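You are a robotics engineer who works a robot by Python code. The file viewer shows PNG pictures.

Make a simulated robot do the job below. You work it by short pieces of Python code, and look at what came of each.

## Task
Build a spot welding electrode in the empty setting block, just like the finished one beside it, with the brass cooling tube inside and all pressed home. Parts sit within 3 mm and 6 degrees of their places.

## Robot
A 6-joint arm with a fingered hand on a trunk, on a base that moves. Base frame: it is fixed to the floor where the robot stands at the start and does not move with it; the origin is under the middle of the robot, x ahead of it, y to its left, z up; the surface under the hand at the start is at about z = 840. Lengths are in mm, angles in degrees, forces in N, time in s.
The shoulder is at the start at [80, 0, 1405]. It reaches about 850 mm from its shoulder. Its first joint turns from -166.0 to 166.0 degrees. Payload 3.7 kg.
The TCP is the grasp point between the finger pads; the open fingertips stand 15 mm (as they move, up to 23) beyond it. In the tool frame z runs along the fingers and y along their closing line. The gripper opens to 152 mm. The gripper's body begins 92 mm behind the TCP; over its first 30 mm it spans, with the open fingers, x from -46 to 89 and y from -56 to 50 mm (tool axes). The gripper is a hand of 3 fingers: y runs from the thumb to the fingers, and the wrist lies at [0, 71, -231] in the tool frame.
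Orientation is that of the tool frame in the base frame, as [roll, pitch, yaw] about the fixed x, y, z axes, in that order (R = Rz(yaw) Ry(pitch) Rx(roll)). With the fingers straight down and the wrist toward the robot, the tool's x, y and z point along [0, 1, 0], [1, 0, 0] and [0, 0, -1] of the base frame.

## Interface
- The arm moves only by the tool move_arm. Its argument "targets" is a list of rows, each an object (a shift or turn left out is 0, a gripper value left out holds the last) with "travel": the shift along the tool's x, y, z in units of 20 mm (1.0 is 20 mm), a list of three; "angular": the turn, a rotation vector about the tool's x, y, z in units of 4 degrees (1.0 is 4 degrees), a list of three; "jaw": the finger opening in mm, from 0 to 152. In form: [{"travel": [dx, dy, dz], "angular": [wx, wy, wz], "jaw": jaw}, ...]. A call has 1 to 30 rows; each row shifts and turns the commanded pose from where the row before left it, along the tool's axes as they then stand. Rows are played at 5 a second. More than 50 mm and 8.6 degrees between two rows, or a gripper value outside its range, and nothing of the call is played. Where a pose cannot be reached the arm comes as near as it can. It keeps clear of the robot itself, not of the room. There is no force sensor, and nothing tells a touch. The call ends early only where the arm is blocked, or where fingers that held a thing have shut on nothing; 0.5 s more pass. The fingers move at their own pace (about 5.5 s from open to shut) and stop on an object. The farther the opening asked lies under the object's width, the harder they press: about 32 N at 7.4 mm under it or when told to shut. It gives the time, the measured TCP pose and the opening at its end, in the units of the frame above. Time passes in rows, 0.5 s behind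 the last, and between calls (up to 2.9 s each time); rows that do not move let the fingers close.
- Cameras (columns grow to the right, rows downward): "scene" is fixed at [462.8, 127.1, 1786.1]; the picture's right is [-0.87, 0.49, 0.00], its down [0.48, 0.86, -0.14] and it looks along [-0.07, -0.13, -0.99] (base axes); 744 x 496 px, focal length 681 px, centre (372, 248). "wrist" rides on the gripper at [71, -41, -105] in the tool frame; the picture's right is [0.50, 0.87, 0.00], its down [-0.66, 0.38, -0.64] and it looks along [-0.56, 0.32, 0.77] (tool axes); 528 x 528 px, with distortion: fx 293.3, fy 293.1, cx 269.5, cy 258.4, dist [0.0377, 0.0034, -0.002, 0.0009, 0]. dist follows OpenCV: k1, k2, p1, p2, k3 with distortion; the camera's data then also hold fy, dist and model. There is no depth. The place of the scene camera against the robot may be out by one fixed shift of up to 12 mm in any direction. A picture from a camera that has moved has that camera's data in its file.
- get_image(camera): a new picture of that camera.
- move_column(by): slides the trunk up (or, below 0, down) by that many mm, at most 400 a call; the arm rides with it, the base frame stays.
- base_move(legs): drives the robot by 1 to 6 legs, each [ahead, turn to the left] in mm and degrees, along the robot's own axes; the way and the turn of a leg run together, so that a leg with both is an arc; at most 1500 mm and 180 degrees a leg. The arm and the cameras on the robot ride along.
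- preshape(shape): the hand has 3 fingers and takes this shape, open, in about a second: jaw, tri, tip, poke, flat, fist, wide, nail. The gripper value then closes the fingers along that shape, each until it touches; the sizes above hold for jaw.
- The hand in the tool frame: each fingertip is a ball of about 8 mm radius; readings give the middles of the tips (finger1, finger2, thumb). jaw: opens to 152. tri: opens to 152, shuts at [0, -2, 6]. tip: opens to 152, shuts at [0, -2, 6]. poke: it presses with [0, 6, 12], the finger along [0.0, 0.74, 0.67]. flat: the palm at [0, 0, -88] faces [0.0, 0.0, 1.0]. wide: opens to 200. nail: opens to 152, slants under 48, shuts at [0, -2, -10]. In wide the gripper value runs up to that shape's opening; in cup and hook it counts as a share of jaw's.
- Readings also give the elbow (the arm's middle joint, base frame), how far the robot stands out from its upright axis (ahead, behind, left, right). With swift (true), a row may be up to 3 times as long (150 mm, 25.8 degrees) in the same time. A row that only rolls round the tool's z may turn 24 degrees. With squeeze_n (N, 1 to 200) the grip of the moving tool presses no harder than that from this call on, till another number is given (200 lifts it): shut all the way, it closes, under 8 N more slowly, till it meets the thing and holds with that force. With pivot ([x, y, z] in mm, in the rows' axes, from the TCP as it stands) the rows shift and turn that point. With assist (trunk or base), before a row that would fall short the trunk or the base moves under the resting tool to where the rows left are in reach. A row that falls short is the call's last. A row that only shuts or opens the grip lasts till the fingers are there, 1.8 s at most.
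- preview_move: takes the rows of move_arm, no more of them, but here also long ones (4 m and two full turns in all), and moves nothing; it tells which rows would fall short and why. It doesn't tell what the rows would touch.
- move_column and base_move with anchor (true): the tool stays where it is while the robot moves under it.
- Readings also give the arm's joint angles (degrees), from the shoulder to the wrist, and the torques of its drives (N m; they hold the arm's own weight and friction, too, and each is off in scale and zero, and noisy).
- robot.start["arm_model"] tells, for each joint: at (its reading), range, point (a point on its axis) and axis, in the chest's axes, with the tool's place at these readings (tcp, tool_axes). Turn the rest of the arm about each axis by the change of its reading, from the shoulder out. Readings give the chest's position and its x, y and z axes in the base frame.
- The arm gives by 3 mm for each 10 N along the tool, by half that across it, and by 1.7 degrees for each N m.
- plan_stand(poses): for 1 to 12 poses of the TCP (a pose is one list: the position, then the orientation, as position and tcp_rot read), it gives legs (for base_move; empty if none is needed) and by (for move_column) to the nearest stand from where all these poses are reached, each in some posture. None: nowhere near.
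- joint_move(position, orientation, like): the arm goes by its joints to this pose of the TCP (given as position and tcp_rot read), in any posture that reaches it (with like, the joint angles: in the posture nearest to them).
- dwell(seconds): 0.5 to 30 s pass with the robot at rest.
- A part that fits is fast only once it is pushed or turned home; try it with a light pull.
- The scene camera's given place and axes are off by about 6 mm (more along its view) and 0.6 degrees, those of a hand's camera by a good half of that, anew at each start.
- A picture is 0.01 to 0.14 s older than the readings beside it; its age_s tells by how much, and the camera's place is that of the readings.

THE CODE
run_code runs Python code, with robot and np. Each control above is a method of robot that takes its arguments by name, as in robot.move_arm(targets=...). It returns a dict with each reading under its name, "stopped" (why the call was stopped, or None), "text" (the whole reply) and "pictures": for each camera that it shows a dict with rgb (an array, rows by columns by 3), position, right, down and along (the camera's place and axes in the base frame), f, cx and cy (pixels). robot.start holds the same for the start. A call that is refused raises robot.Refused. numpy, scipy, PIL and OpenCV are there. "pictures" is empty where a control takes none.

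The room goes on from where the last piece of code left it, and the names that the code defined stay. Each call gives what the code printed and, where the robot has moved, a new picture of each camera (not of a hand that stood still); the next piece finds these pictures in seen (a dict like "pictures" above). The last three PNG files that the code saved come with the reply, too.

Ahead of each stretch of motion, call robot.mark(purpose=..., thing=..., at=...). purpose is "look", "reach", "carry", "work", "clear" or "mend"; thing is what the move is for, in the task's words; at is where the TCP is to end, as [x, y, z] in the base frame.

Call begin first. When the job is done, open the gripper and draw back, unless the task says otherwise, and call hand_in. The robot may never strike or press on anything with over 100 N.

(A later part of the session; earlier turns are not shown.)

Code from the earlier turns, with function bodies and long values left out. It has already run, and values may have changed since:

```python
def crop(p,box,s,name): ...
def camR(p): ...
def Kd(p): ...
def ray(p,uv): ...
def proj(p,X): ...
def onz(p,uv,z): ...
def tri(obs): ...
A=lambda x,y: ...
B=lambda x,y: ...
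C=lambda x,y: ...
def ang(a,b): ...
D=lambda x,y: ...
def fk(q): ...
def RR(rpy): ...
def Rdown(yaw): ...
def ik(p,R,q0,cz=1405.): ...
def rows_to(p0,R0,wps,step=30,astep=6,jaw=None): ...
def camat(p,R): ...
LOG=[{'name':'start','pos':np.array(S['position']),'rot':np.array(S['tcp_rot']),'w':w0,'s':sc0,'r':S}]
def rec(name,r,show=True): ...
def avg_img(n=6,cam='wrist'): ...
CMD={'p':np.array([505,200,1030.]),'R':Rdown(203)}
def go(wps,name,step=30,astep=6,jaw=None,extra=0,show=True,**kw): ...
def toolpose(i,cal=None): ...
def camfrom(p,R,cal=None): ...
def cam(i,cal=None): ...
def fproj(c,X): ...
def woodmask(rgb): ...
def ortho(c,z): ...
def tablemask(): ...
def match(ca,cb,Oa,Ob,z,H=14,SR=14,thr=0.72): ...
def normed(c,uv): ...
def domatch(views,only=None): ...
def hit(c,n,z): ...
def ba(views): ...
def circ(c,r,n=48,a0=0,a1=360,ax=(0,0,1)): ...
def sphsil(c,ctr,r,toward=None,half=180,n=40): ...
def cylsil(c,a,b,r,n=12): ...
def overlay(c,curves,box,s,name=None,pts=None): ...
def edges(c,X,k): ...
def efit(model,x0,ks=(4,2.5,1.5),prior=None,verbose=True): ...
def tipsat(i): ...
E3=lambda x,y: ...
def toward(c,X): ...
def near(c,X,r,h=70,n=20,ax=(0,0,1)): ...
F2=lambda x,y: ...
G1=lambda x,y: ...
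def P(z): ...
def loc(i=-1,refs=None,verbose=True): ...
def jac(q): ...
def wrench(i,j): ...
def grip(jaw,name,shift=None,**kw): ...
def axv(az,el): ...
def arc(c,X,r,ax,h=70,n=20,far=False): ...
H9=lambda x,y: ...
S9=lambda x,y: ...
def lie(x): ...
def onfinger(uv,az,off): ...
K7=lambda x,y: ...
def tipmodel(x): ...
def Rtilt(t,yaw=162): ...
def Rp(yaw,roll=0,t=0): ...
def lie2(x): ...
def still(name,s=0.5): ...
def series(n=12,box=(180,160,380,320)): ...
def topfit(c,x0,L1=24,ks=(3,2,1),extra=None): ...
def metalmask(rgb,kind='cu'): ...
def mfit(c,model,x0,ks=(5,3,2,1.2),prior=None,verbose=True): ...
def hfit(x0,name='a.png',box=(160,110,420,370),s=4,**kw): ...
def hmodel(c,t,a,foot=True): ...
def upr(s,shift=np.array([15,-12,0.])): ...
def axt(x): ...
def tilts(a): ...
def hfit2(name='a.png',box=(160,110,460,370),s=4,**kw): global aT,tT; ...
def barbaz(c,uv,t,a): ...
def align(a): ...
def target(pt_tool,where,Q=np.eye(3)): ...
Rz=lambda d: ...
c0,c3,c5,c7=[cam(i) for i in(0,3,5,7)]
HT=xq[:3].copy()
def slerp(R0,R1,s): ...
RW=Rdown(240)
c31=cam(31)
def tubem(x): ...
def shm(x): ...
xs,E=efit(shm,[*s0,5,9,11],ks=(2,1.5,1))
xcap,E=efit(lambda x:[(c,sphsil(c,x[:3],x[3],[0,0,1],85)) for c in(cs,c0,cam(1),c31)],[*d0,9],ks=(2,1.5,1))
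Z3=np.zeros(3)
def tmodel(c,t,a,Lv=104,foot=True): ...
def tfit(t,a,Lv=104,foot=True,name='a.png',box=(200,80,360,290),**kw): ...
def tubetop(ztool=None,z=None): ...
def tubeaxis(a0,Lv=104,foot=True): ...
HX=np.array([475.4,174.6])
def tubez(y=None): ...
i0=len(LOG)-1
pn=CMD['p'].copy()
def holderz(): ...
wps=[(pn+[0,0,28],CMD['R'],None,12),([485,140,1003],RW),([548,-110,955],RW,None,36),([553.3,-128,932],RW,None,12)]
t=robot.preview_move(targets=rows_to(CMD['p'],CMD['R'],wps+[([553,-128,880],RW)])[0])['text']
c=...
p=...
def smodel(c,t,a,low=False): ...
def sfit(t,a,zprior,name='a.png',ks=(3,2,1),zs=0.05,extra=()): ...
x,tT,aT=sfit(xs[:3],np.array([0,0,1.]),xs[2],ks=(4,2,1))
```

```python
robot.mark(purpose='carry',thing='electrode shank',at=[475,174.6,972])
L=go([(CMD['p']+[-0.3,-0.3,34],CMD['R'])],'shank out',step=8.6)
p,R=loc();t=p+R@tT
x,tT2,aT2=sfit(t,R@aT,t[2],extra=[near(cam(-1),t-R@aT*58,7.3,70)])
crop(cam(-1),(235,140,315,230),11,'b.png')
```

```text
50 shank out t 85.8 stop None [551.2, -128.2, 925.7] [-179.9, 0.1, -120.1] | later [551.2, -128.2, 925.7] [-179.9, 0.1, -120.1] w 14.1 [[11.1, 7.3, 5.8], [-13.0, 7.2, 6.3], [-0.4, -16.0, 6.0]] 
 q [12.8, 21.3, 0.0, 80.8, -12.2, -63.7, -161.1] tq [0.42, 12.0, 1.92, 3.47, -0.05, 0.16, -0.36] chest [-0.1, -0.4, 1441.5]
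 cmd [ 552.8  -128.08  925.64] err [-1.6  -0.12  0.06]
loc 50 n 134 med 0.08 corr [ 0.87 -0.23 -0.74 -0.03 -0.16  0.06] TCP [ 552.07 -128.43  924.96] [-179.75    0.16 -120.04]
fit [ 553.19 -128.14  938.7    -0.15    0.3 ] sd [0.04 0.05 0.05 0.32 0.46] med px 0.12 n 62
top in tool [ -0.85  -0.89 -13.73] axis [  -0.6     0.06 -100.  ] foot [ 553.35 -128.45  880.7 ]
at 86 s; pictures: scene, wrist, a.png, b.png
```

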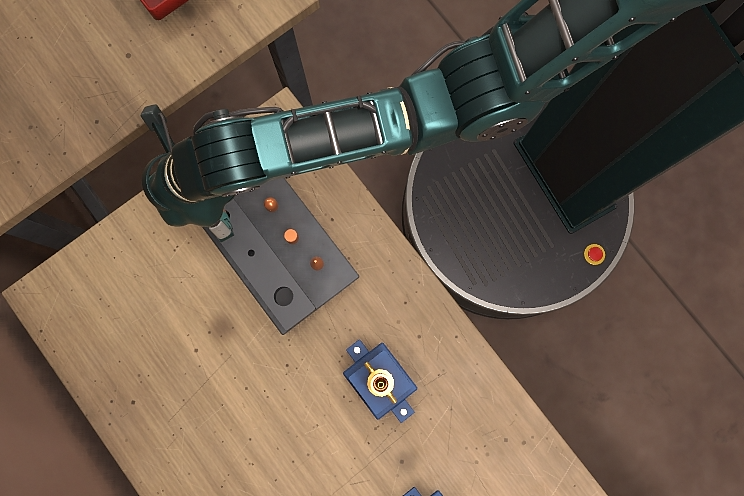

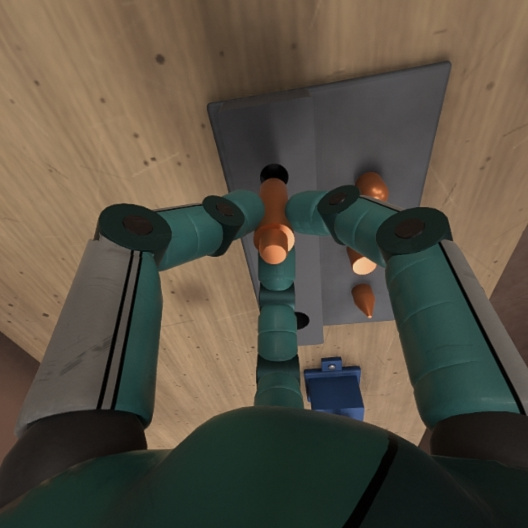

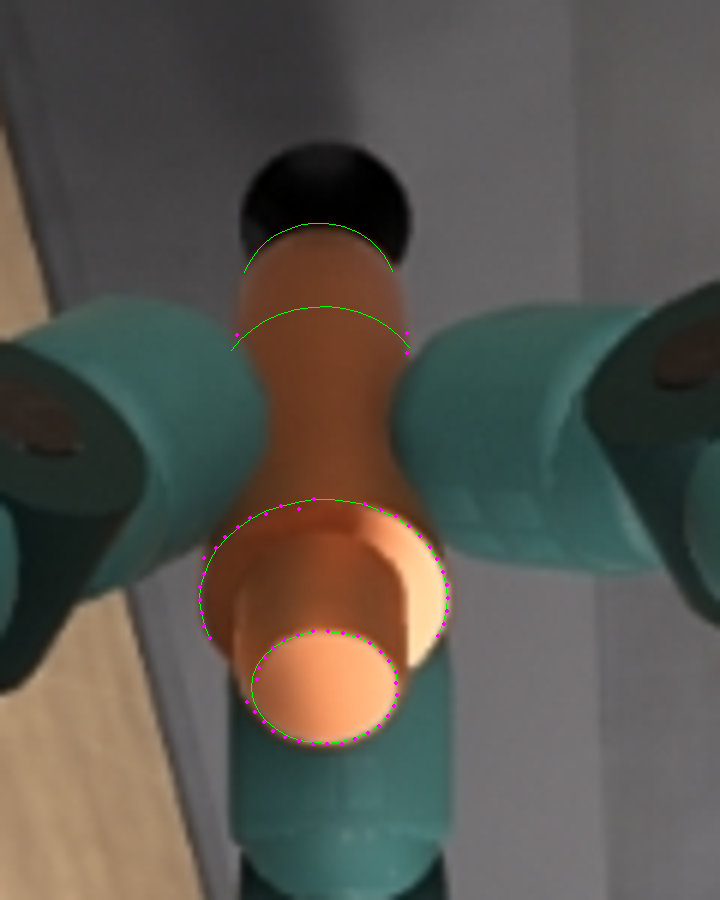

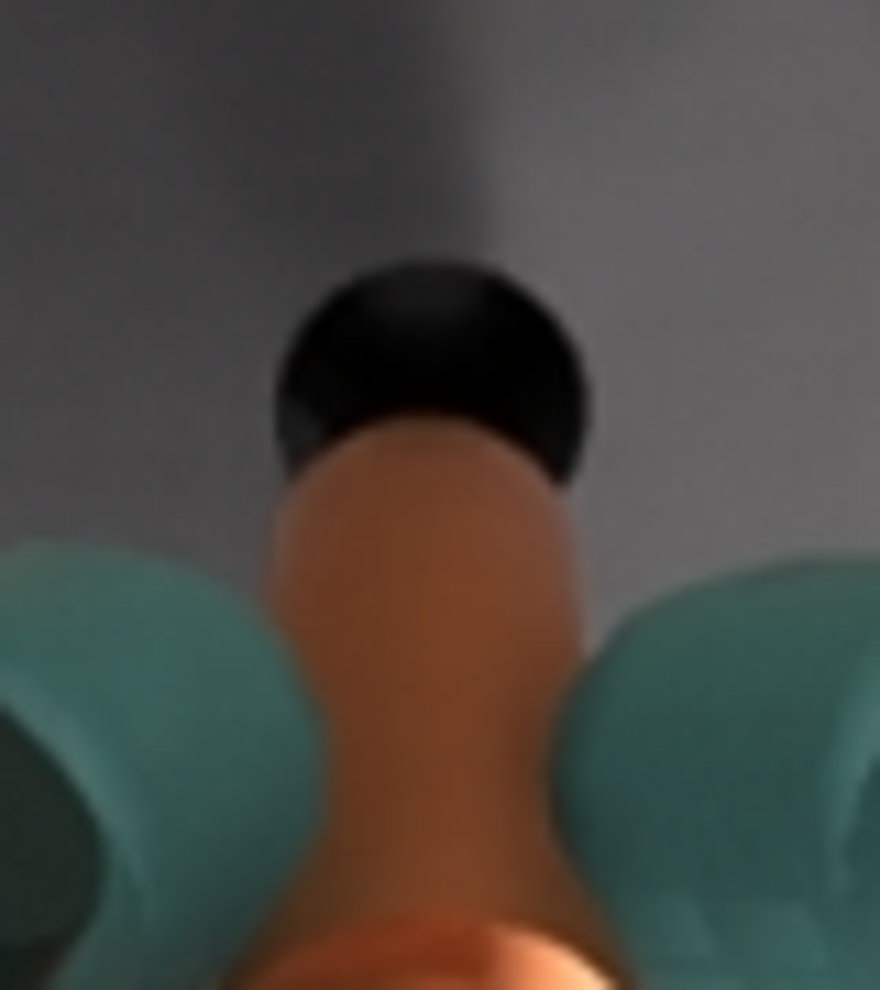

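```python
c=cam(-1);p,R=toolpose(len(LOG)-1);t=p+R@tT2
ty=tilts(R@toolpose(49)[1].T@[0,0,1.])[1]
xf,E=efit(lambda x:[(c,arc(c,t-axt([0,0,0,x[0],ty])*x[1],x[2],axt([0,0,0,x[0],ty]),85,30))],[0,56.5,7.4],ks=(3,1.5,1))
def smodel(c,t,a):
    P=lambda s:t-a*s
    m=[(c,circ(t,5.05,32,ax=a)),(c,arc(c,P(9.8),9.04,a,110,30))]
    if FOOT:m+=[(c,arc(c,P(xf[1]),xf[2],a,85,30))]
    return m
FOOT=True
x,tT,aT=sfit(t,axt([0,0,0,xf[0],ty]),t[2],ks=(1.5,1))
fT=tT-aT*58;Q=align(R@aT)
wps=[target(fT,[530,-40,925],Q),target(fT,[490,120,976],Q),target(fT,[477,170,978],Q),target(fT,[475.3,174.6,970],Q)+(None,4)]
robot.mark(purpose='carry',thing='electrode shank',at=[474.3,174.3,972])
L=go(wps,'shank over tube',step=27)
p,R=loc();t=p+R@tT;c=cam(-1)
x,tT2,aT2=sfit(t,R@aT,t[2],ks=(2,1.5,1),extra=[circ(np.r_[HX,965],4),near(c,np.r_[HX,947.2],12.5,110)])
xx,E=efit(lambda x:[(c,near(c,np.r_[x,HT[2]],12.5,110,50))],HX,ks=(2,1.5,1))
crop(cam(-1),(235,140,315,230),11,'b.png')
```

```text
fit [-0.06 55.93  7.6 ] sd [0.05 0.22 0.07] med px 0.09 n 30
fit [ 553.2  -128.14  938.71   -0.05    0.02] sd [0.03 0.05 0.05 0.07 0.07] med px 0.1 n 90
top in tool [ -0.86  -0.89 -13.75] axis [  -0.27   -0.34 -100.  ] foot [ 553.24 -128.16  880.71]
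51 shank over tube t 89.5 stop None [473.4, 174.4, 1014.0] [-179.9, 0.1, -120.1] | later [473.4, 174.4, 1014.0] [-179.9, 0.1, -120.1] w 14.0 [[11.1, 7.3, 5.8], [-13.0, 7.2, 6.3], [-0.4, -16.0, 6.0]] 
 q [-32.4, 20.5, 0.0, 102.1, -35.3, -99.2, -130.7] tq [-0.28, 10.39, 2.2, 3.72, -0.42, -0.07, -0.37] chest [-0.0, 0.2, 1441.5]
 cmd [ 474.9   174.67 1014.93] err [-1.5  -0.27 -0.93]
loc 51 n 181 med 0.04 corr [ 0.27  0.83 -0.4  -0.03 -0.1   0.05] TCP [ 473.67  175.23 1013.6 ] [-179.8     0.12 -120.05]
fit [ 474.81  175.51 1027.36   -0.03   -0.23] sd [0.03 0.05 0.05 0.08 0.1 ] med px 0.16 n 83
top in tool [ -0.84  -0.9  -13.76] axis [   0.16   -0.51 -100.  ] foot [474.84 175.74 969.36]
fit [475.19 174.37] sd [0.04 0.05] med px 0.11 n 47
at 89 s; pictures: scene, wrist, a.png, b.png
```

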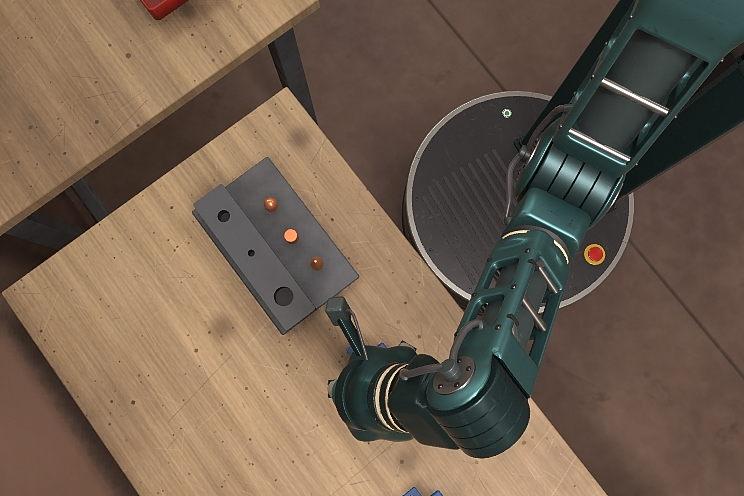

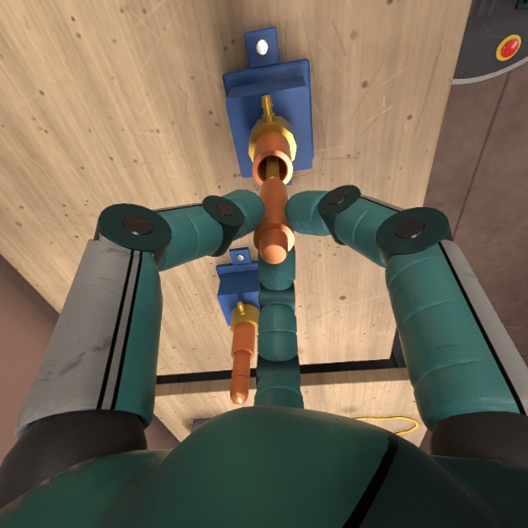

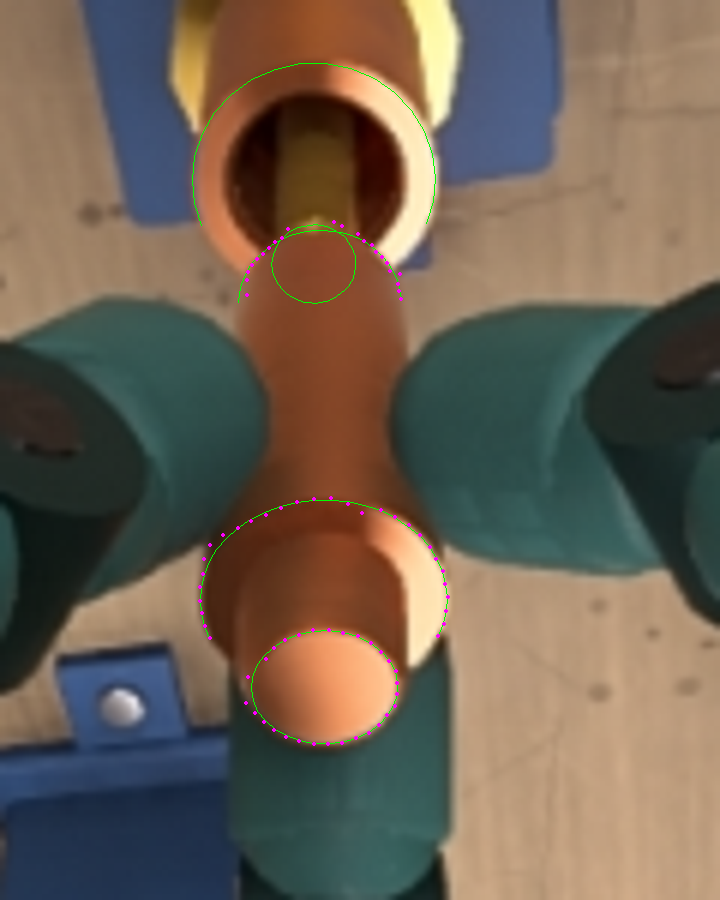

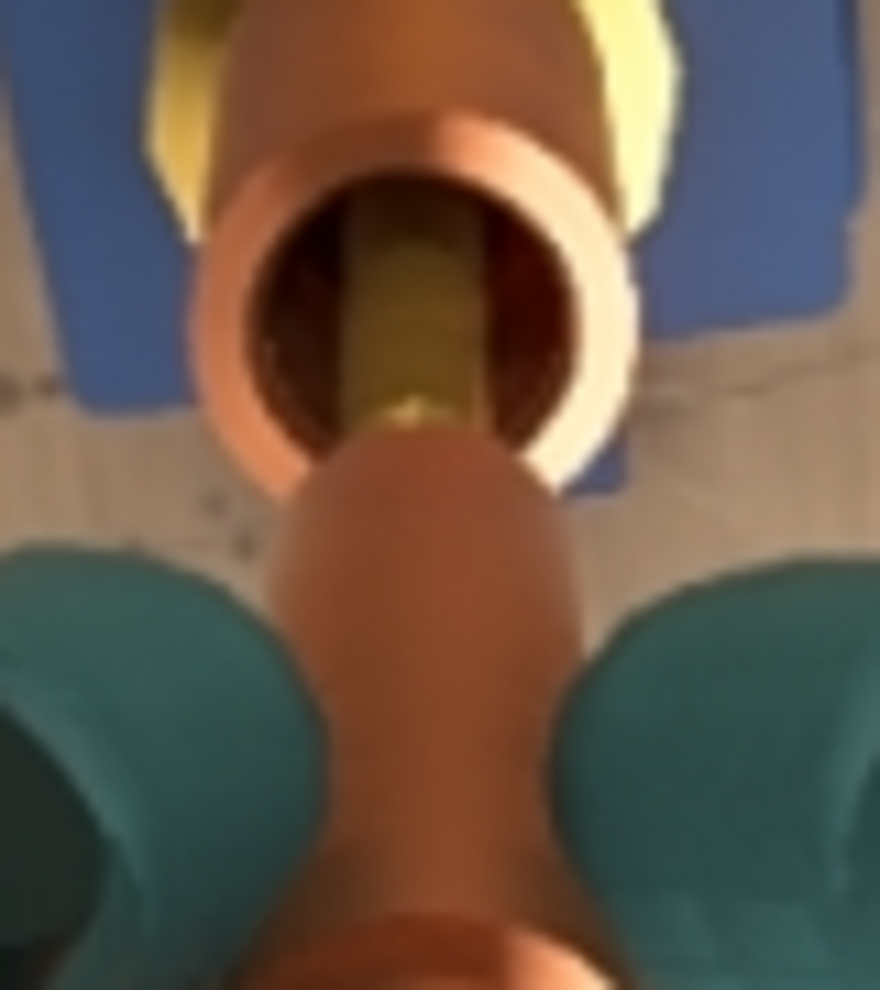

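```python
HX=np.array([475.2,174.4]);i0=len(LOG)-1
def sstate(name='a.png'):
    p,R=loc(verbose=False);t=p+R@tT
    x,t2,a2=sfit(t,R@aT,t[2],name,ks=(3,1.5,1));print('  TCP',p,'rigid foot',p+R@fT,'slip',t2-tT,'F',wrench(len(LOG)-1,i0)[1]);return p+R@fT,t2
robot.mark(purpose='work',thing='electrode shank',at=[474.1,174.1,971.5])
L=go([target(fT,[475.05,174.3,966.8])],'shank centre');f,t2=sstate()
if np.linalg.norm(f[:2]-HX)<0.8:
    L=go([target(fT,[*(f[:2]+0.6*(HX-f[:2])),959])],'shank on tube',step=2.8);f,t2=sstate()
    if f[2]<960.2 and np.linalg.norm(t2-tT)<0.5:
        L=go([target(fT,[*(f[:2]+0.6*(HX-f[:2])),949])],'shank at mouth',step=5.1);f,t2=sstate()
```

```text
52 shank centre t 90.2 stop None [474.2, 174.1, 1011.4] [-179.9, 0.1, -120.1] | later [474.2, 174.1, 1011.4] [-179.9, 0.1, -120.1] w 14.0 [[11.1, 7.3, 5.8], [-13.0, 7.2, 6.3], [-0.4, -16.0, 6.0]] 
 q [-32.2, 20.3, 0.0, 101.8, -35.2, -98.6, -130.6] tq [0.12, 10.35, 1.87, 3.57, -0.34, 0.07, -0.32] chest [-0.1, -0.2, 1441.5]
 cmd [ 475.14  173.47 1012.38] err [-0.94  0.63 -0.98]
fit [ 475.34  174.14 1024.64    0.03   -0.13] sd [0.03 0.05 0.05 0.07 0.07] med px 0.1 n 87
top in tool [ -0.84  -0.91 -13.76] axis [  -0.02   -0.51 -100.  ] foot [475.31 174.27 966.64]
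  TCP [ 474.19  173.87 1010.87] rigid foot [475.32 174.12 966.63] slip [ 0.02 -0.02 -0.01] F [-1.17  0.26  0.99]
53 shank on tube t 91.3 stop None [472.8, 173.0, 1005.6] [-179.9, 0.1, -120.1] | later [472.8, 173.0, 1005.6] [-179.9, 0.1, -120.1] w 13.9 [[11.5, 6.0, 5.8], [-13.0, 7.2, 6.3], [-0.4, -16.0, 6.0]] 
 q [-32.3, 19.8, 0.0, 101.0, -35.1, -97.6, -129.8] tq [0.23, 11.15, 2.24, 2.78, -0.34, 0.1, -0.23] chest [-0.1, -0.2, 1441.5]
 cmd [ 475.07  173.64 1004.75] err [-2.27 -0.64  0.85]
fit [ 474.29  173.95 1017.57   -0.75   -0.18] sd [0.03 0.05 0.05 0.07 0.07] med px 0.1 n 89
top in tool [ -0.79  -0.78 -13.76] axis [   0.75    0.62 -100.  ] foot [475.04 174.13 959.58]
  TCP [ 473.27  173.65 1003.81] rigid foot [474.39 173.9  959.56] slip [ 0.06  0.11 -0.01] F [-3.65 -0.62  2.81]
54 shank at mouth t 92.4 stop None [474.1, 173.8, 993.1] [-180.0, 0.1, -120.1] | later [474.1, 173.8, 993.1] [-180.0, 0.1, -120.1] w 13.9 [[11.5, 6.0, 5.8], [-13.0, 7.2, 6.3], [-0.4, -16.0, 6.0]] 
 q [-32.2, 19.3, 0.0, 99.3, -35.0, -95.8, -128.6] tq [-0.33, 10.25, 2.51, 3.56, -0.39, -0.03, -0.36] chest [-0.0, -0.2, 1441.5]
 cmd [475.55 173.94 994.18] err [-1.45 -0.14 -1.08]
fit [ 475.59  174.55 1006.96   -0.64   -0.09] sd [0.03 0.05 0.05 0.07 0.07] med px 0.11 n 87
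top in tool [ -0.85  -0.8  -13.76] axis [   0.57    0.61 -100.  ] foot [476.24 174.63 948.96]
  TCP [474.51 174.21 993.19] rigid foot [475.6  174.45 948.95] slip [ 0.01  0.09 -0.01] F [-0.25 -0.2   0.67]
at 92 s; pictures: scene, wrist, a.png
```

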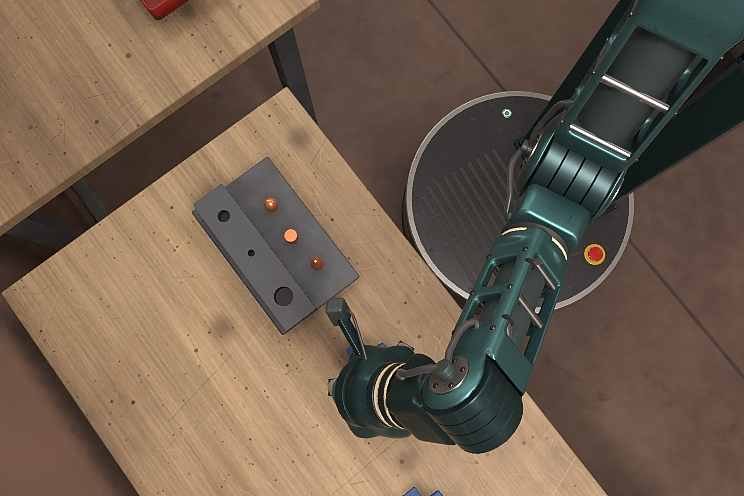

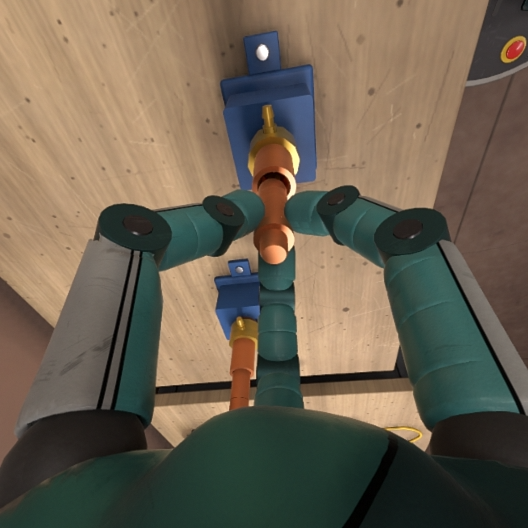

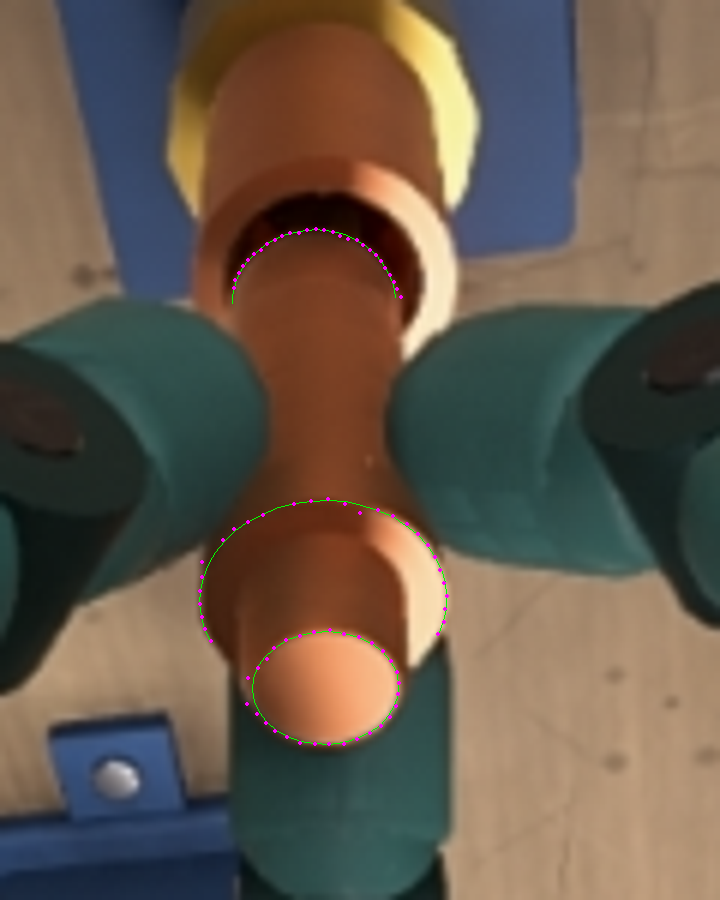

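```python
L=go([(CMD['p']+[-0.5,-0.1,-2],CMD['R']),(CMD['p']+[-0.4,-0.1,-9],CMD['R'])],'shank in 7',step=3.6);f,t2=sstate()
if f[2]<941.2 and np.linalg.norm(t2-tT)<0.6:
    L=go([target(fT,[*(f[:2]+0.5*(HX-f[:2])),927])],'shank in 20',step=3.5);f,t2=sstate()
```

```text
55 shank in 7 t 93.5 stop None [474.6, 173.8, 983.9] [-180.0, 0.1, -120.1] | later [474.6, 173.8, 983.9] [-180.0, 0.1, -120.1] w 13.4 [[11.5, 6.0, 5.8], [-12.8, 7.2, 6.1], [-0.4, -16.0, 6.0]] 
 q [-32.3, 18.8, 0.0, 97.9, -34.9, -94.3, -127.5] tq [-0.22, 10.41, 1.9, 3.39, -0.38, 0.1, -0.24] chest [-0.1, -0.2, 1441.5]
 cmd [475.15 173.84 985.18] err [-0.55 -0.04 -1.28]
fit [475.9  174.88 997.77   0.22  -0.04] sd [0.03 0.05 0.05 0.1  0.1 ] med px 0.16 n 84
top in tool [ -1.17  -0.89 -13.75] axis [  -0.29   -0.67 -100.  ] foot [475.68 174.93 939.78]
  TCP [474.59 174.31 984.02] rigid foot [475.69 174.57 939.77] slip [-0.31  0.   -0.  ] F [-1.35 -0.45  1.58]
56 shank in 20 t 94.8 stop None [474.3, 173.4, 973.4] [-179.9, 0.1, -120.1] | later [474.3, 173.4, 973.4] [-179.9, 0.1, -120.1] w 13.2 [[11.5, 6.0, 5.8], [-13.1, 7.7, 5.3], [-0.4, -16.0, 6.0]] 
 q [-32.2, 18.1, 0.0, 96.3, -34.8, -92.4, -126.2] tq [-0.45, 10.37, 2.09, 3.58, -0.54, -0.02, -0.29] chest [-0.2, -0.2, 1441.5]
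 cmd [474.91 173.76 972.41] err [-0.61 -0.36  0.99]
fit [475.78 174.67 986.21   0.05   0.6 ] sd [0.04 0.05 0.05 0.16 0.4 ] med px 0.13 n 67
top in tool [ -1.2   -0.88 -13.75] axis [ -1.14   0.13 -99.99] foot [475.72 174.06 928.21]
  TCP [474.47 174.07 972.45] rigid foot [475.58 174.33 928.21] slip [-0.34  0.02 -0.  ] F [-0.26 -0.31  0.5 ]
at 95 s; pictures: scene, wrist, a.png
```

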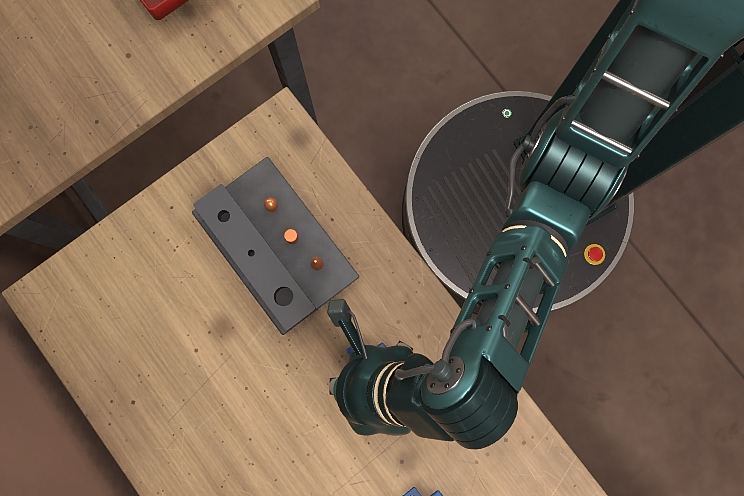

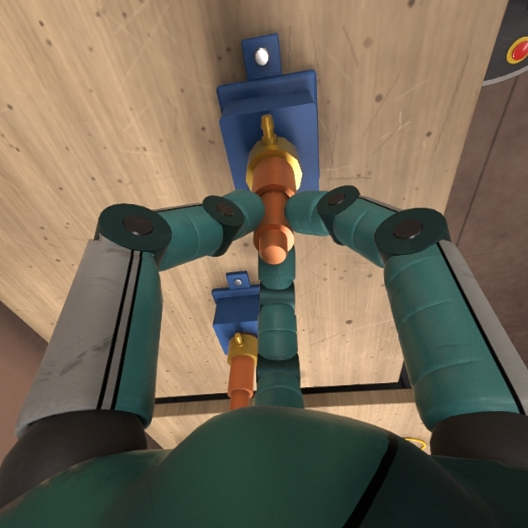

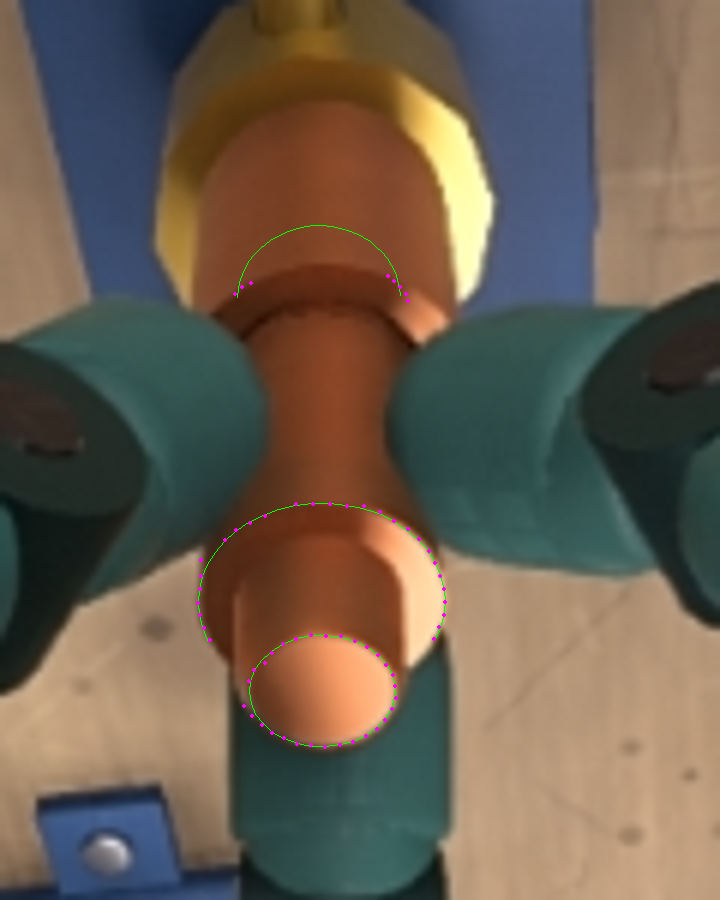

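```python
def stack(z0,h0=947.2,name='a.png'):
    c=cam(-1)
    def m(x):
        P=lambda z:np.array([x[0],HX[1]+0.2,z]);Q_=lambda z:np.array([x[3],HX[1]+0.2,z])
        return [(c,circ(P(x[1]),5.05,32)),(c,near(c,P(x[1]-9.8),9.04,110,30)),(c,near(c,Q_(x[2]),12.5,40,14)),(c,near(c,Q_(x[2]-34),12.5,70))]
    x,E=efit(m,[475.6,z0,h0,475.4],ks=(3,1.5,1),verbose=False);print('  shank top',x[1].round(2),'x',x[0].round(2),'holder top',x[2].round(2),'diff',(x[1]-x[2]).round(2),'F',wrench(len(LOG)-1,i0)[1])
    overlay(c,[X for _,X in m(x)],(220,140,340,290),6,name,np.vstack([e[0][e[2]] for e in E]));return x
i0=len(LOG)-1;stack(986.2);pn=CMD['p'].copy()
robot.mark(purpose='work',thing='electrode shank',at=[474.4,174,969])
L=go([(pn+[0,0,-21],CMD['R'])],'press shank',step=3,squeeze_n=16)
p,R=loc();x=stack(985.3)
```

```text
shank top 986.28 x 475.77 holder top 947.01 diff 39.27 F [-0. -0. -0.]
57 press shank t 96.6 stop None [474.6, 174.3, 963.2] [-179.4, 0.7, -120.0] | later [474.6, 174.3, 963.2] [-179.4, 0.7, -120.0] w 16.2 [[11.5, 6.3, 4.9], [-11.8, 7.7, 4.0], [0.8, -15.5, 5.2]] 
 q [-32.2, 17.6, 0.0, 94.4, -34.9, -89.9, -124.4] tq [0.66, 1.68, 2.04, -2.77, 0.64, -0.53, -0.25] chest [-4.4, -0.6, 1439.4]
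 cmd [474.91 173.76 951.41] err [-0.31  0.54 11.79]
loc 57 n 164 med 0.04 corr [ 0.11  0.07 -0.5  -0.01 -0.14 -0.1 ] TCP [474.71 174.37 962.7 ] [-179.27    0.76 -120.1 ]
  shank top 984.52 x 475.72 holder top 946.83 diff 37.69 F [-3.3   0.88 23.03]
at 97 s; pictures: scene, wrist, a.png
```

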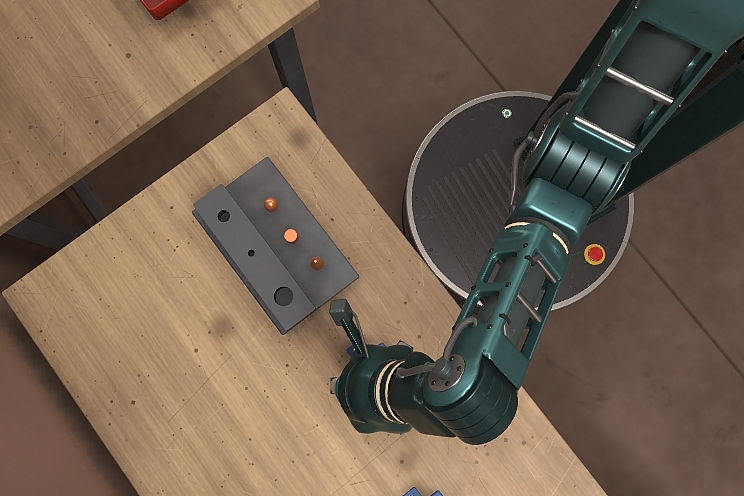

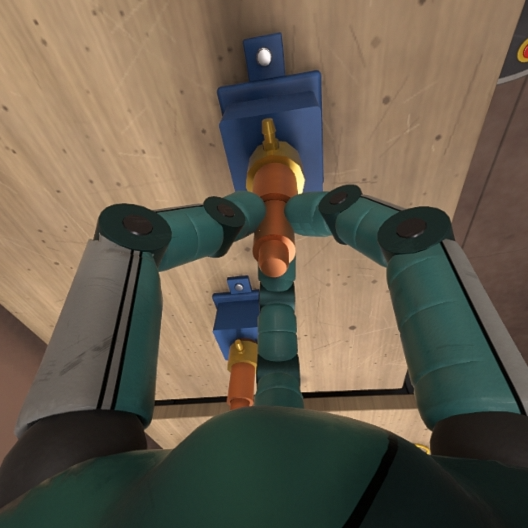

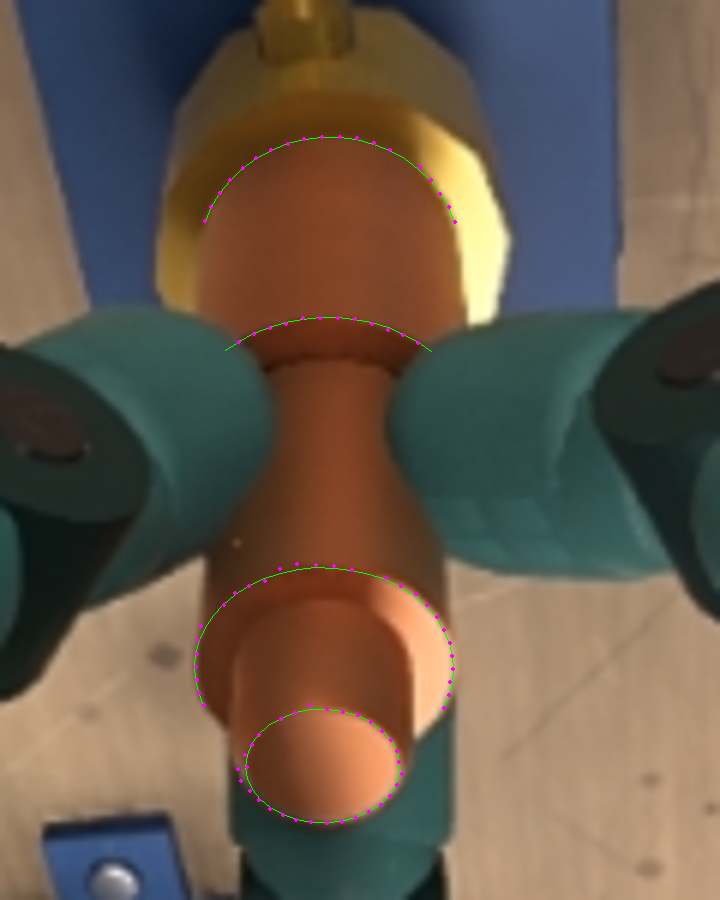

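```python
robot.mark(purpose='work',thing='electrode shank',at=[474.4,174,968])
L=go([(pn+[0,0,-2],CMD['R'])],'pull shank',step=5)
p,R=loc();x=stack(p[2]+20.5,947.2+max(0,p[2]-964.2)*0.6)
```

```text
58 pull shank t 97.7 stop None [473.4, 174.3, 966.7] [-179.9, 0.0, -120.1] | later [473.4, 174.3, 966.7] [-179.9, 0.0, -120.1] w 15.1 [[10.5, 6.5, 6.6], [-11.9, 7.6, 5.0], [0.2, -16.7, 5.1]] 
 q [-32.3, 17.8, 0.0, 95.8, -34.8, -91.9, -125.7] tq [0.03, 12.81, 2.53, 4.84, -0.71, 0.16, -0.45] chest [0.9, 1.8, 1440.4]
 cmd [474.91 173.76 970.41] err [-1.51  0.54 -3.71]
loc 58 n 165 med 0.04 corr [ 0.85 -0.14  0.58  0.02  0.   -0.  ] TCP [474.25 174.16 967.28] [-179.91    0.02 -120.1 ]
  shank top 985.79 x 475.26 holder top 947.77 diff 38.01 F [-0.95  0.43 -4.7 ]
at 98 s; pictures: scene, wrist, a.png
```

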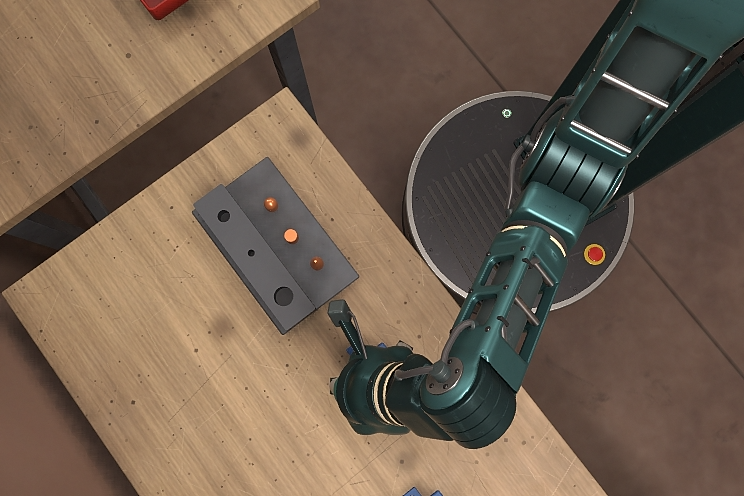

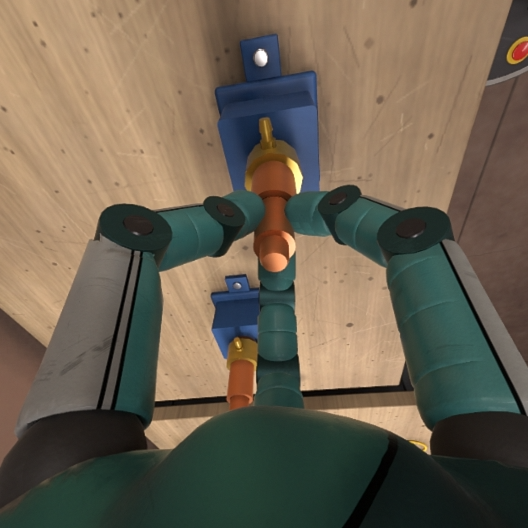

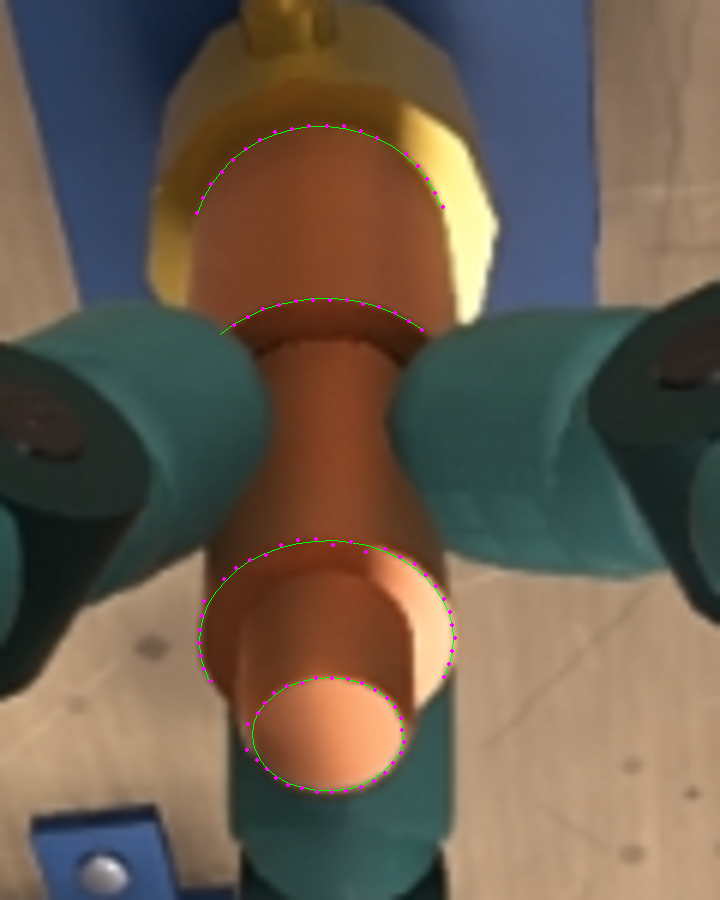

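```python
robot.mark(purpose='work',thing='electrode shank',at=[474.4,174,965])
L=go([(pn+[0,0,-8],CMD['R'])],'seat shank',step=3.1)
robot.mark(purpose='clear',thing='electrode shank',at=[474.4,174,1012])
L=grip(34,'release shank',squeeze_n=8)
p,R=loc();x=stack(985,name='c.png')
RC=Rdown(216)
robot.mark(purpose='reach',thing='dome cap',at=[488.4,-112.7,862.5])
wps=[([475.6,174.2,1012],CMD['R'],None,12),([477,135,1016],Rdown(236)),([488,-98,925],RC,None,36),([488.9,-112.2,897],RC,None,11)]
t=robot.preview_move(targets=rows_to(CMD['p'],CMD['R'],wps+[([488.4,-112.7,860],RC)])[0])['text'];print(t)
if t.startswith('every'):
    L=go(wps,'above cap');p,R=loc();c=cam(-1)
    xcap,E=efit(lambda x:[(c_,sphsil(c_,x[:3],x[3],[0,0,1],85)) for c_ in(c,c31,cam(32),cam(33),c0)],xcap,ks=(2,1.5,1))
    overlay(c,[sphsil(c,xcap[:3],9),near(c,np.r_[xcap[:2],845.4],9)],(220,140,340,270),6,'b.png')
    ims2,_=avg_img(6,'scene');crop(ims2,(345,345,415,425),10,'a.png')
```

```text
59 seat shank t 98.4 stop None [473.4, 174.0, 965.2] [-179.6, 0.3, -120.0] | later [473.4, 174.0, 965.2] [-179.6, 0.3, -120.0] w 15.1 [[10.5, 6.5, 6.6], [-11.9, 7.6, 5.0], [0.2, -14.5, 6.0]] 
 q [-32.2, 17.7, 0.0, 95.2, -34.8, -90.9, -125.2] tq [-0.03, 8.92, 1.93, 2.38, -0.42, -0.31, -0.39] chest [-0.8, -0.0, 1439.8]
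 cmd [474.91 173.76 964.41] err [-1.51  0.24  0.79]
60 release shank t 99.6 stop None [473.4, 173.4, 963.3] [-179.8, 0.1, -119.9] | later [473.4, 173.4, 963.3] [-179.8, 0.1, -119.9] w 33.3 [[20.6, 11.7, 5.6], [-21.2, 11.6, 5.5], [0.0, -24.8, 6.5]] 
 q [-32.2, 17.6, 0.0, 95.1, -34.8, -90.9, -125.1] tq [0.08, 10.22, 2.52, 3.34, -0.44, -0.04, -0.32] chest [-0.3, 0.6, 1439.7]
loc 60 n 148 med 0.05 corr [ 0.26  0.17 -0.08 -0.   -0.   -0.15] TCP [473.66 173.57 963.22] [-179.8     0.1  -120.05]
  shank top 984.29 x 475.3 holder top 946.41 diff 37.88 F [-0.85  0.62  0.94]
every row is in reach
fingertips at the last pose, as now bent (base frame): [[464.0, -116.0, 854.0], [498.0, -91.0, 854.0], [503.0, -133.0, 854.0]]
61 above cap t 103.2 stop None [486.3, -111.9, 896.4] [-179.9, 0.3, -144.1] | later [486.3, -111.9, 896.4] [-179.9, 0.3, -144.1] w 33.2 [[20.6, 11.7, 5.6], [-21.2, 11.6, 5.5], [0.0, -24.8, 6.5]] 
 q [8.6, 11.9, 0.0, 88.7, -28.7, -72.2, -132.5] tq [0.22, 8.83, 2.33, 3.84, -0.36, 0.09, -0.25] chest [0.1, 0.1, 1439.7]
 cmd [ 488.9 -112.2  897. ] err [-2.6  0.3 -0.6]
loc 61 n 76 med 0.08 corr [ 1.01 -0.35 -0.11 -0.06  0.   -0.  ] TCP [ 487.31 -112.25  896.29] [-179.85    0.26 -144.1 ]
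fit [ 488.38 -112.8   859.79    8.88] sd [0.03 0.03 0.12 0.04] med px 0.1 n 200
at 103 s; pictures: scene, wrist, c.png, b.png, a.png
```

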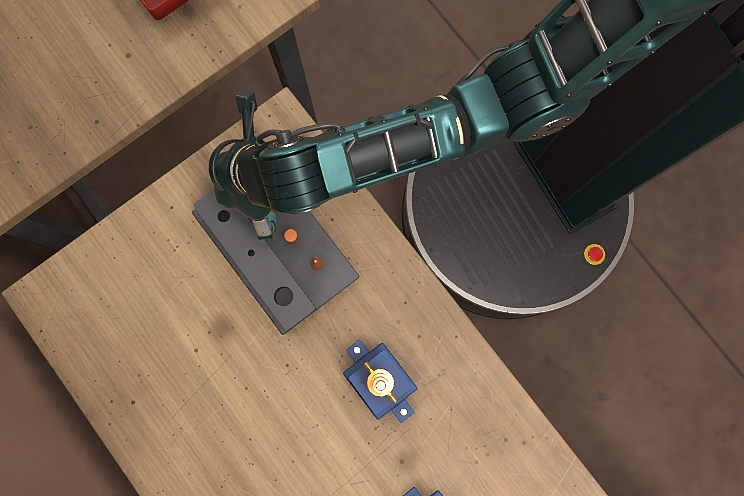

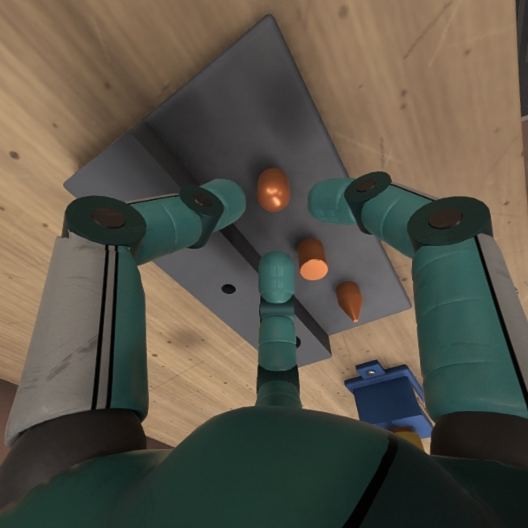

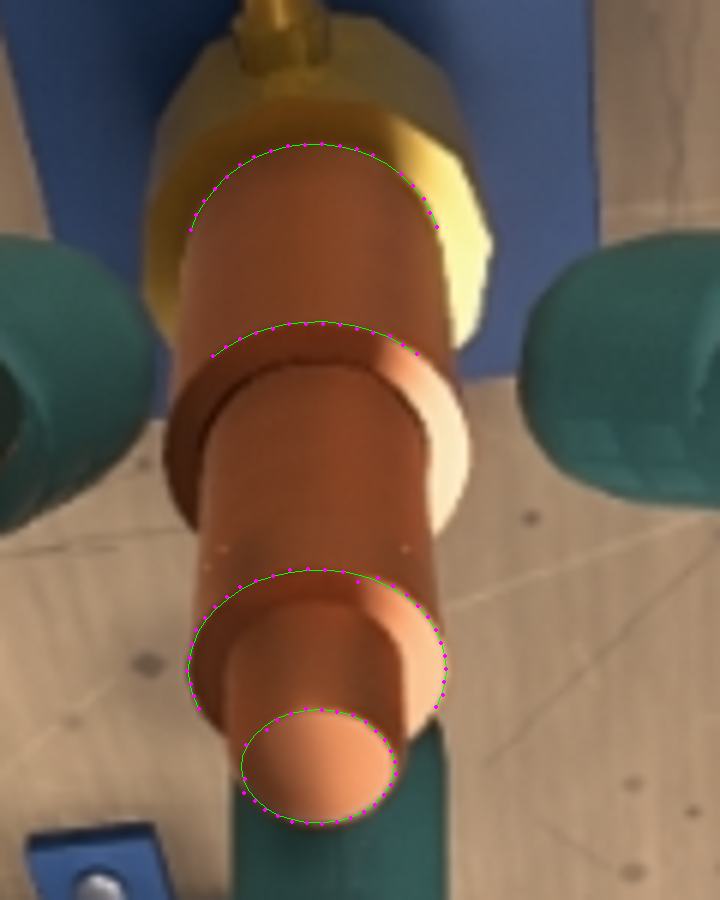

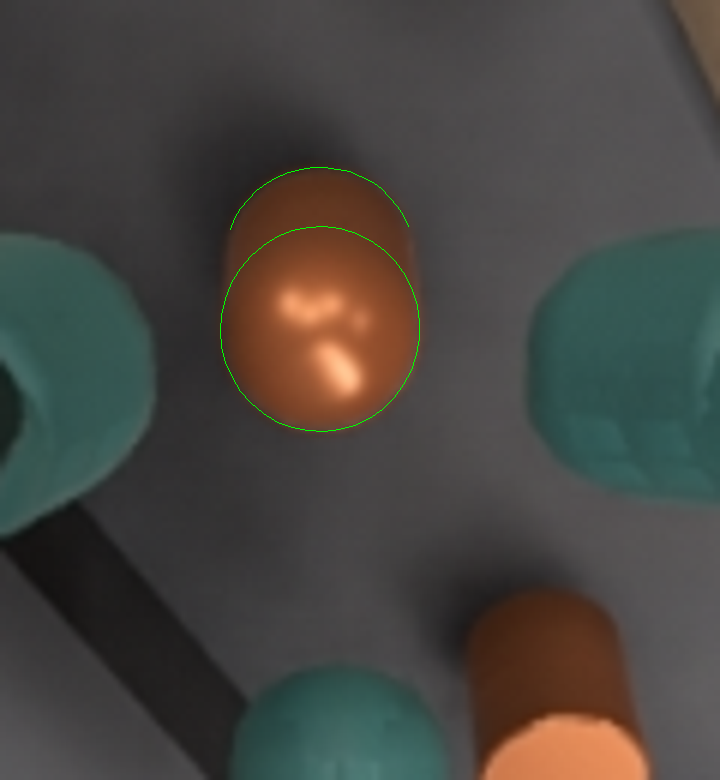

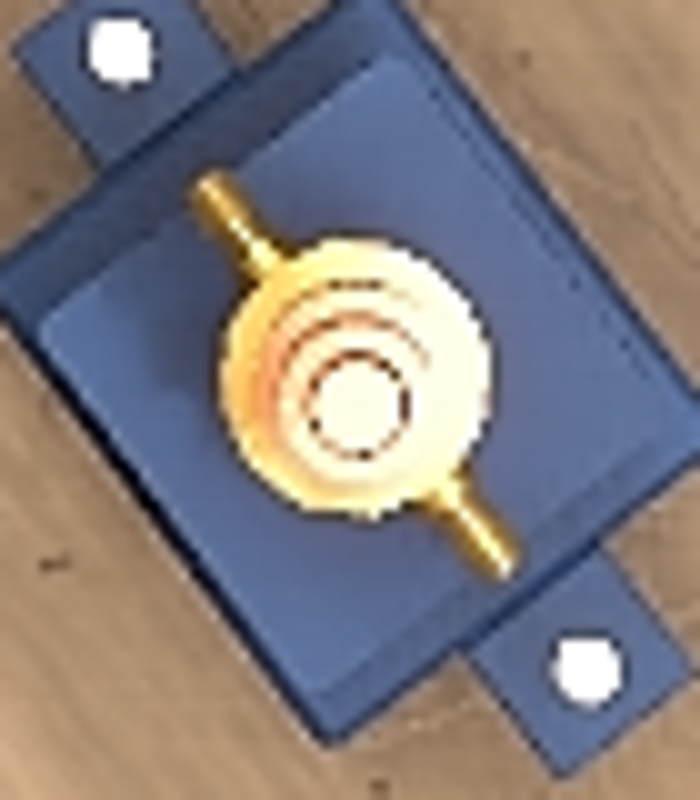

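```python
robot.mark(purpose='reach',thing='dome cap',at=[488.4,-112.8,862.3])
L=go([target(Z3,[xcap[0],xcap[1],886])+(None,11),target(Z3,[xcap[0],xcap[1],862.3])],'at cap',step=8)
p,R=loc();print(p-xcap[:3],wrench(len(LOG)-1,len(LOG)-2)[1])
if np.linalg.norm(p[:2]-xcap[:2])<2 and abs(p[2]-862.3)<1.6:
    d=(np.r_[xcap[:2],862.3]-p)*0.7
    L=grip(0,'grip cap',shift=d if np.linalg.norm(d)>0.5 else None,squeeze_n=7);p,R=loc()
def cmodel(c,t,a):return [(c,sphsil(c,t,8.95,a,75,36)),(c,arc(c,t-a*14,9,a,32,12))]
def cfit(t,a,name='a.png',ks=(3,2,1),extra=(),zs=0.05):
    c=cam(-1);p,R=toolpose(len(LOG)-1)
    x,E=efit(lambda x:cmodel(c,x[:3],axt(x)),[*t,*tilts(a)],ks=ks,prior=lambda x:[(x[2]-t[2])/zs]+list((x[3:]-tilts(a))/2));a=axt(x)
    print('dome in tool',R.T@(x[:3]-p),'axis',R.T@a*100,'foot',x[:3]-a*14)
    overlay(c,[X for _,X in cmodel(c,x[:3],a)]+list(extra),(230,160,330,260),9,name,np.vstack([e[0][e[2]] for e in E]));return x,R.T@(x[:3]-p),R.T@a
x,tT,aT=cfit(np.r_[p[:2],859.5],np.array([0,0,1.]),ks=(4,2,1))
```

```text
62 at cap t 104.4 stop None [488.9, -112.9, 862.8] [-179.8, 0.3, -144.0] | later [488.9, -112.9, 862.8] [-179.8, 0.3, -144.0] w 33.2 [[20.6, 11.7, 5.6], [-21.2, 11.6, 5.5], [0.0, -24.8, 6.5]] 
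 q [8.6, 12.3, 0.0, 80.9, -30.1, -65.7, -128.7] tq [-0.79, 8.85, 1.67, 4.28, -0.33, 0.03, -0.22] chest [0.1, 0.4, 1439.7]
 cmd [ 489.97 -112.76  863.01] err [-1.07 -0.14 -0.21]
loc 62 n 48 med 0.06 corr [ 0.4  -0.12  0.41 -0.01  0.02 -0.08] TCP [ 489.3  -113.02  863.21] [-179.8     0.28 -144.08]
[ 0.92 -0.22  3.42] [ 1.31 -2.39 -2.55]
63 grip cap t 105.8 stop None [487.8, -112.8, 863.1] [-179.8, 0.3, -144.0] | later [487.8, -112.8, 863.1] [-179.8, 0.3, -144.0] w 13.6 [[12.7, 6.5, 6.3], [-12.9, 7.0, 6.3], [-0.1, -15.2, 5.8]] 
 q [8.8, 12.2, 0.0, 80.8, -30.1, -65.4, -128.7] tq [-0.51, 9.51, 1.99, 2.85, -0.27, 0.02, -0.23] chest [0.2, 0.5, 1439.7]
loc 63 n 34 med 0.07 corr [ 0.84 -0.82 -0.94 -0.04  0.02 -0.09] TCP [ 488.64 -113.62  862.16] [-179.78    0.26 -144.09]
fit [ 488.76 -112.97  859.51    0.49    1.29] sd [0.05 0.06 0.05 0.85 0.54] med px 0.11 n 51
dome in tool [-0.47  0.46  2.65] axis [ -2.47   0.93 -99.97] foot [ 488.64 -113.28  845.51]
at 106 s; pictures: scene, wrist, a.png
```

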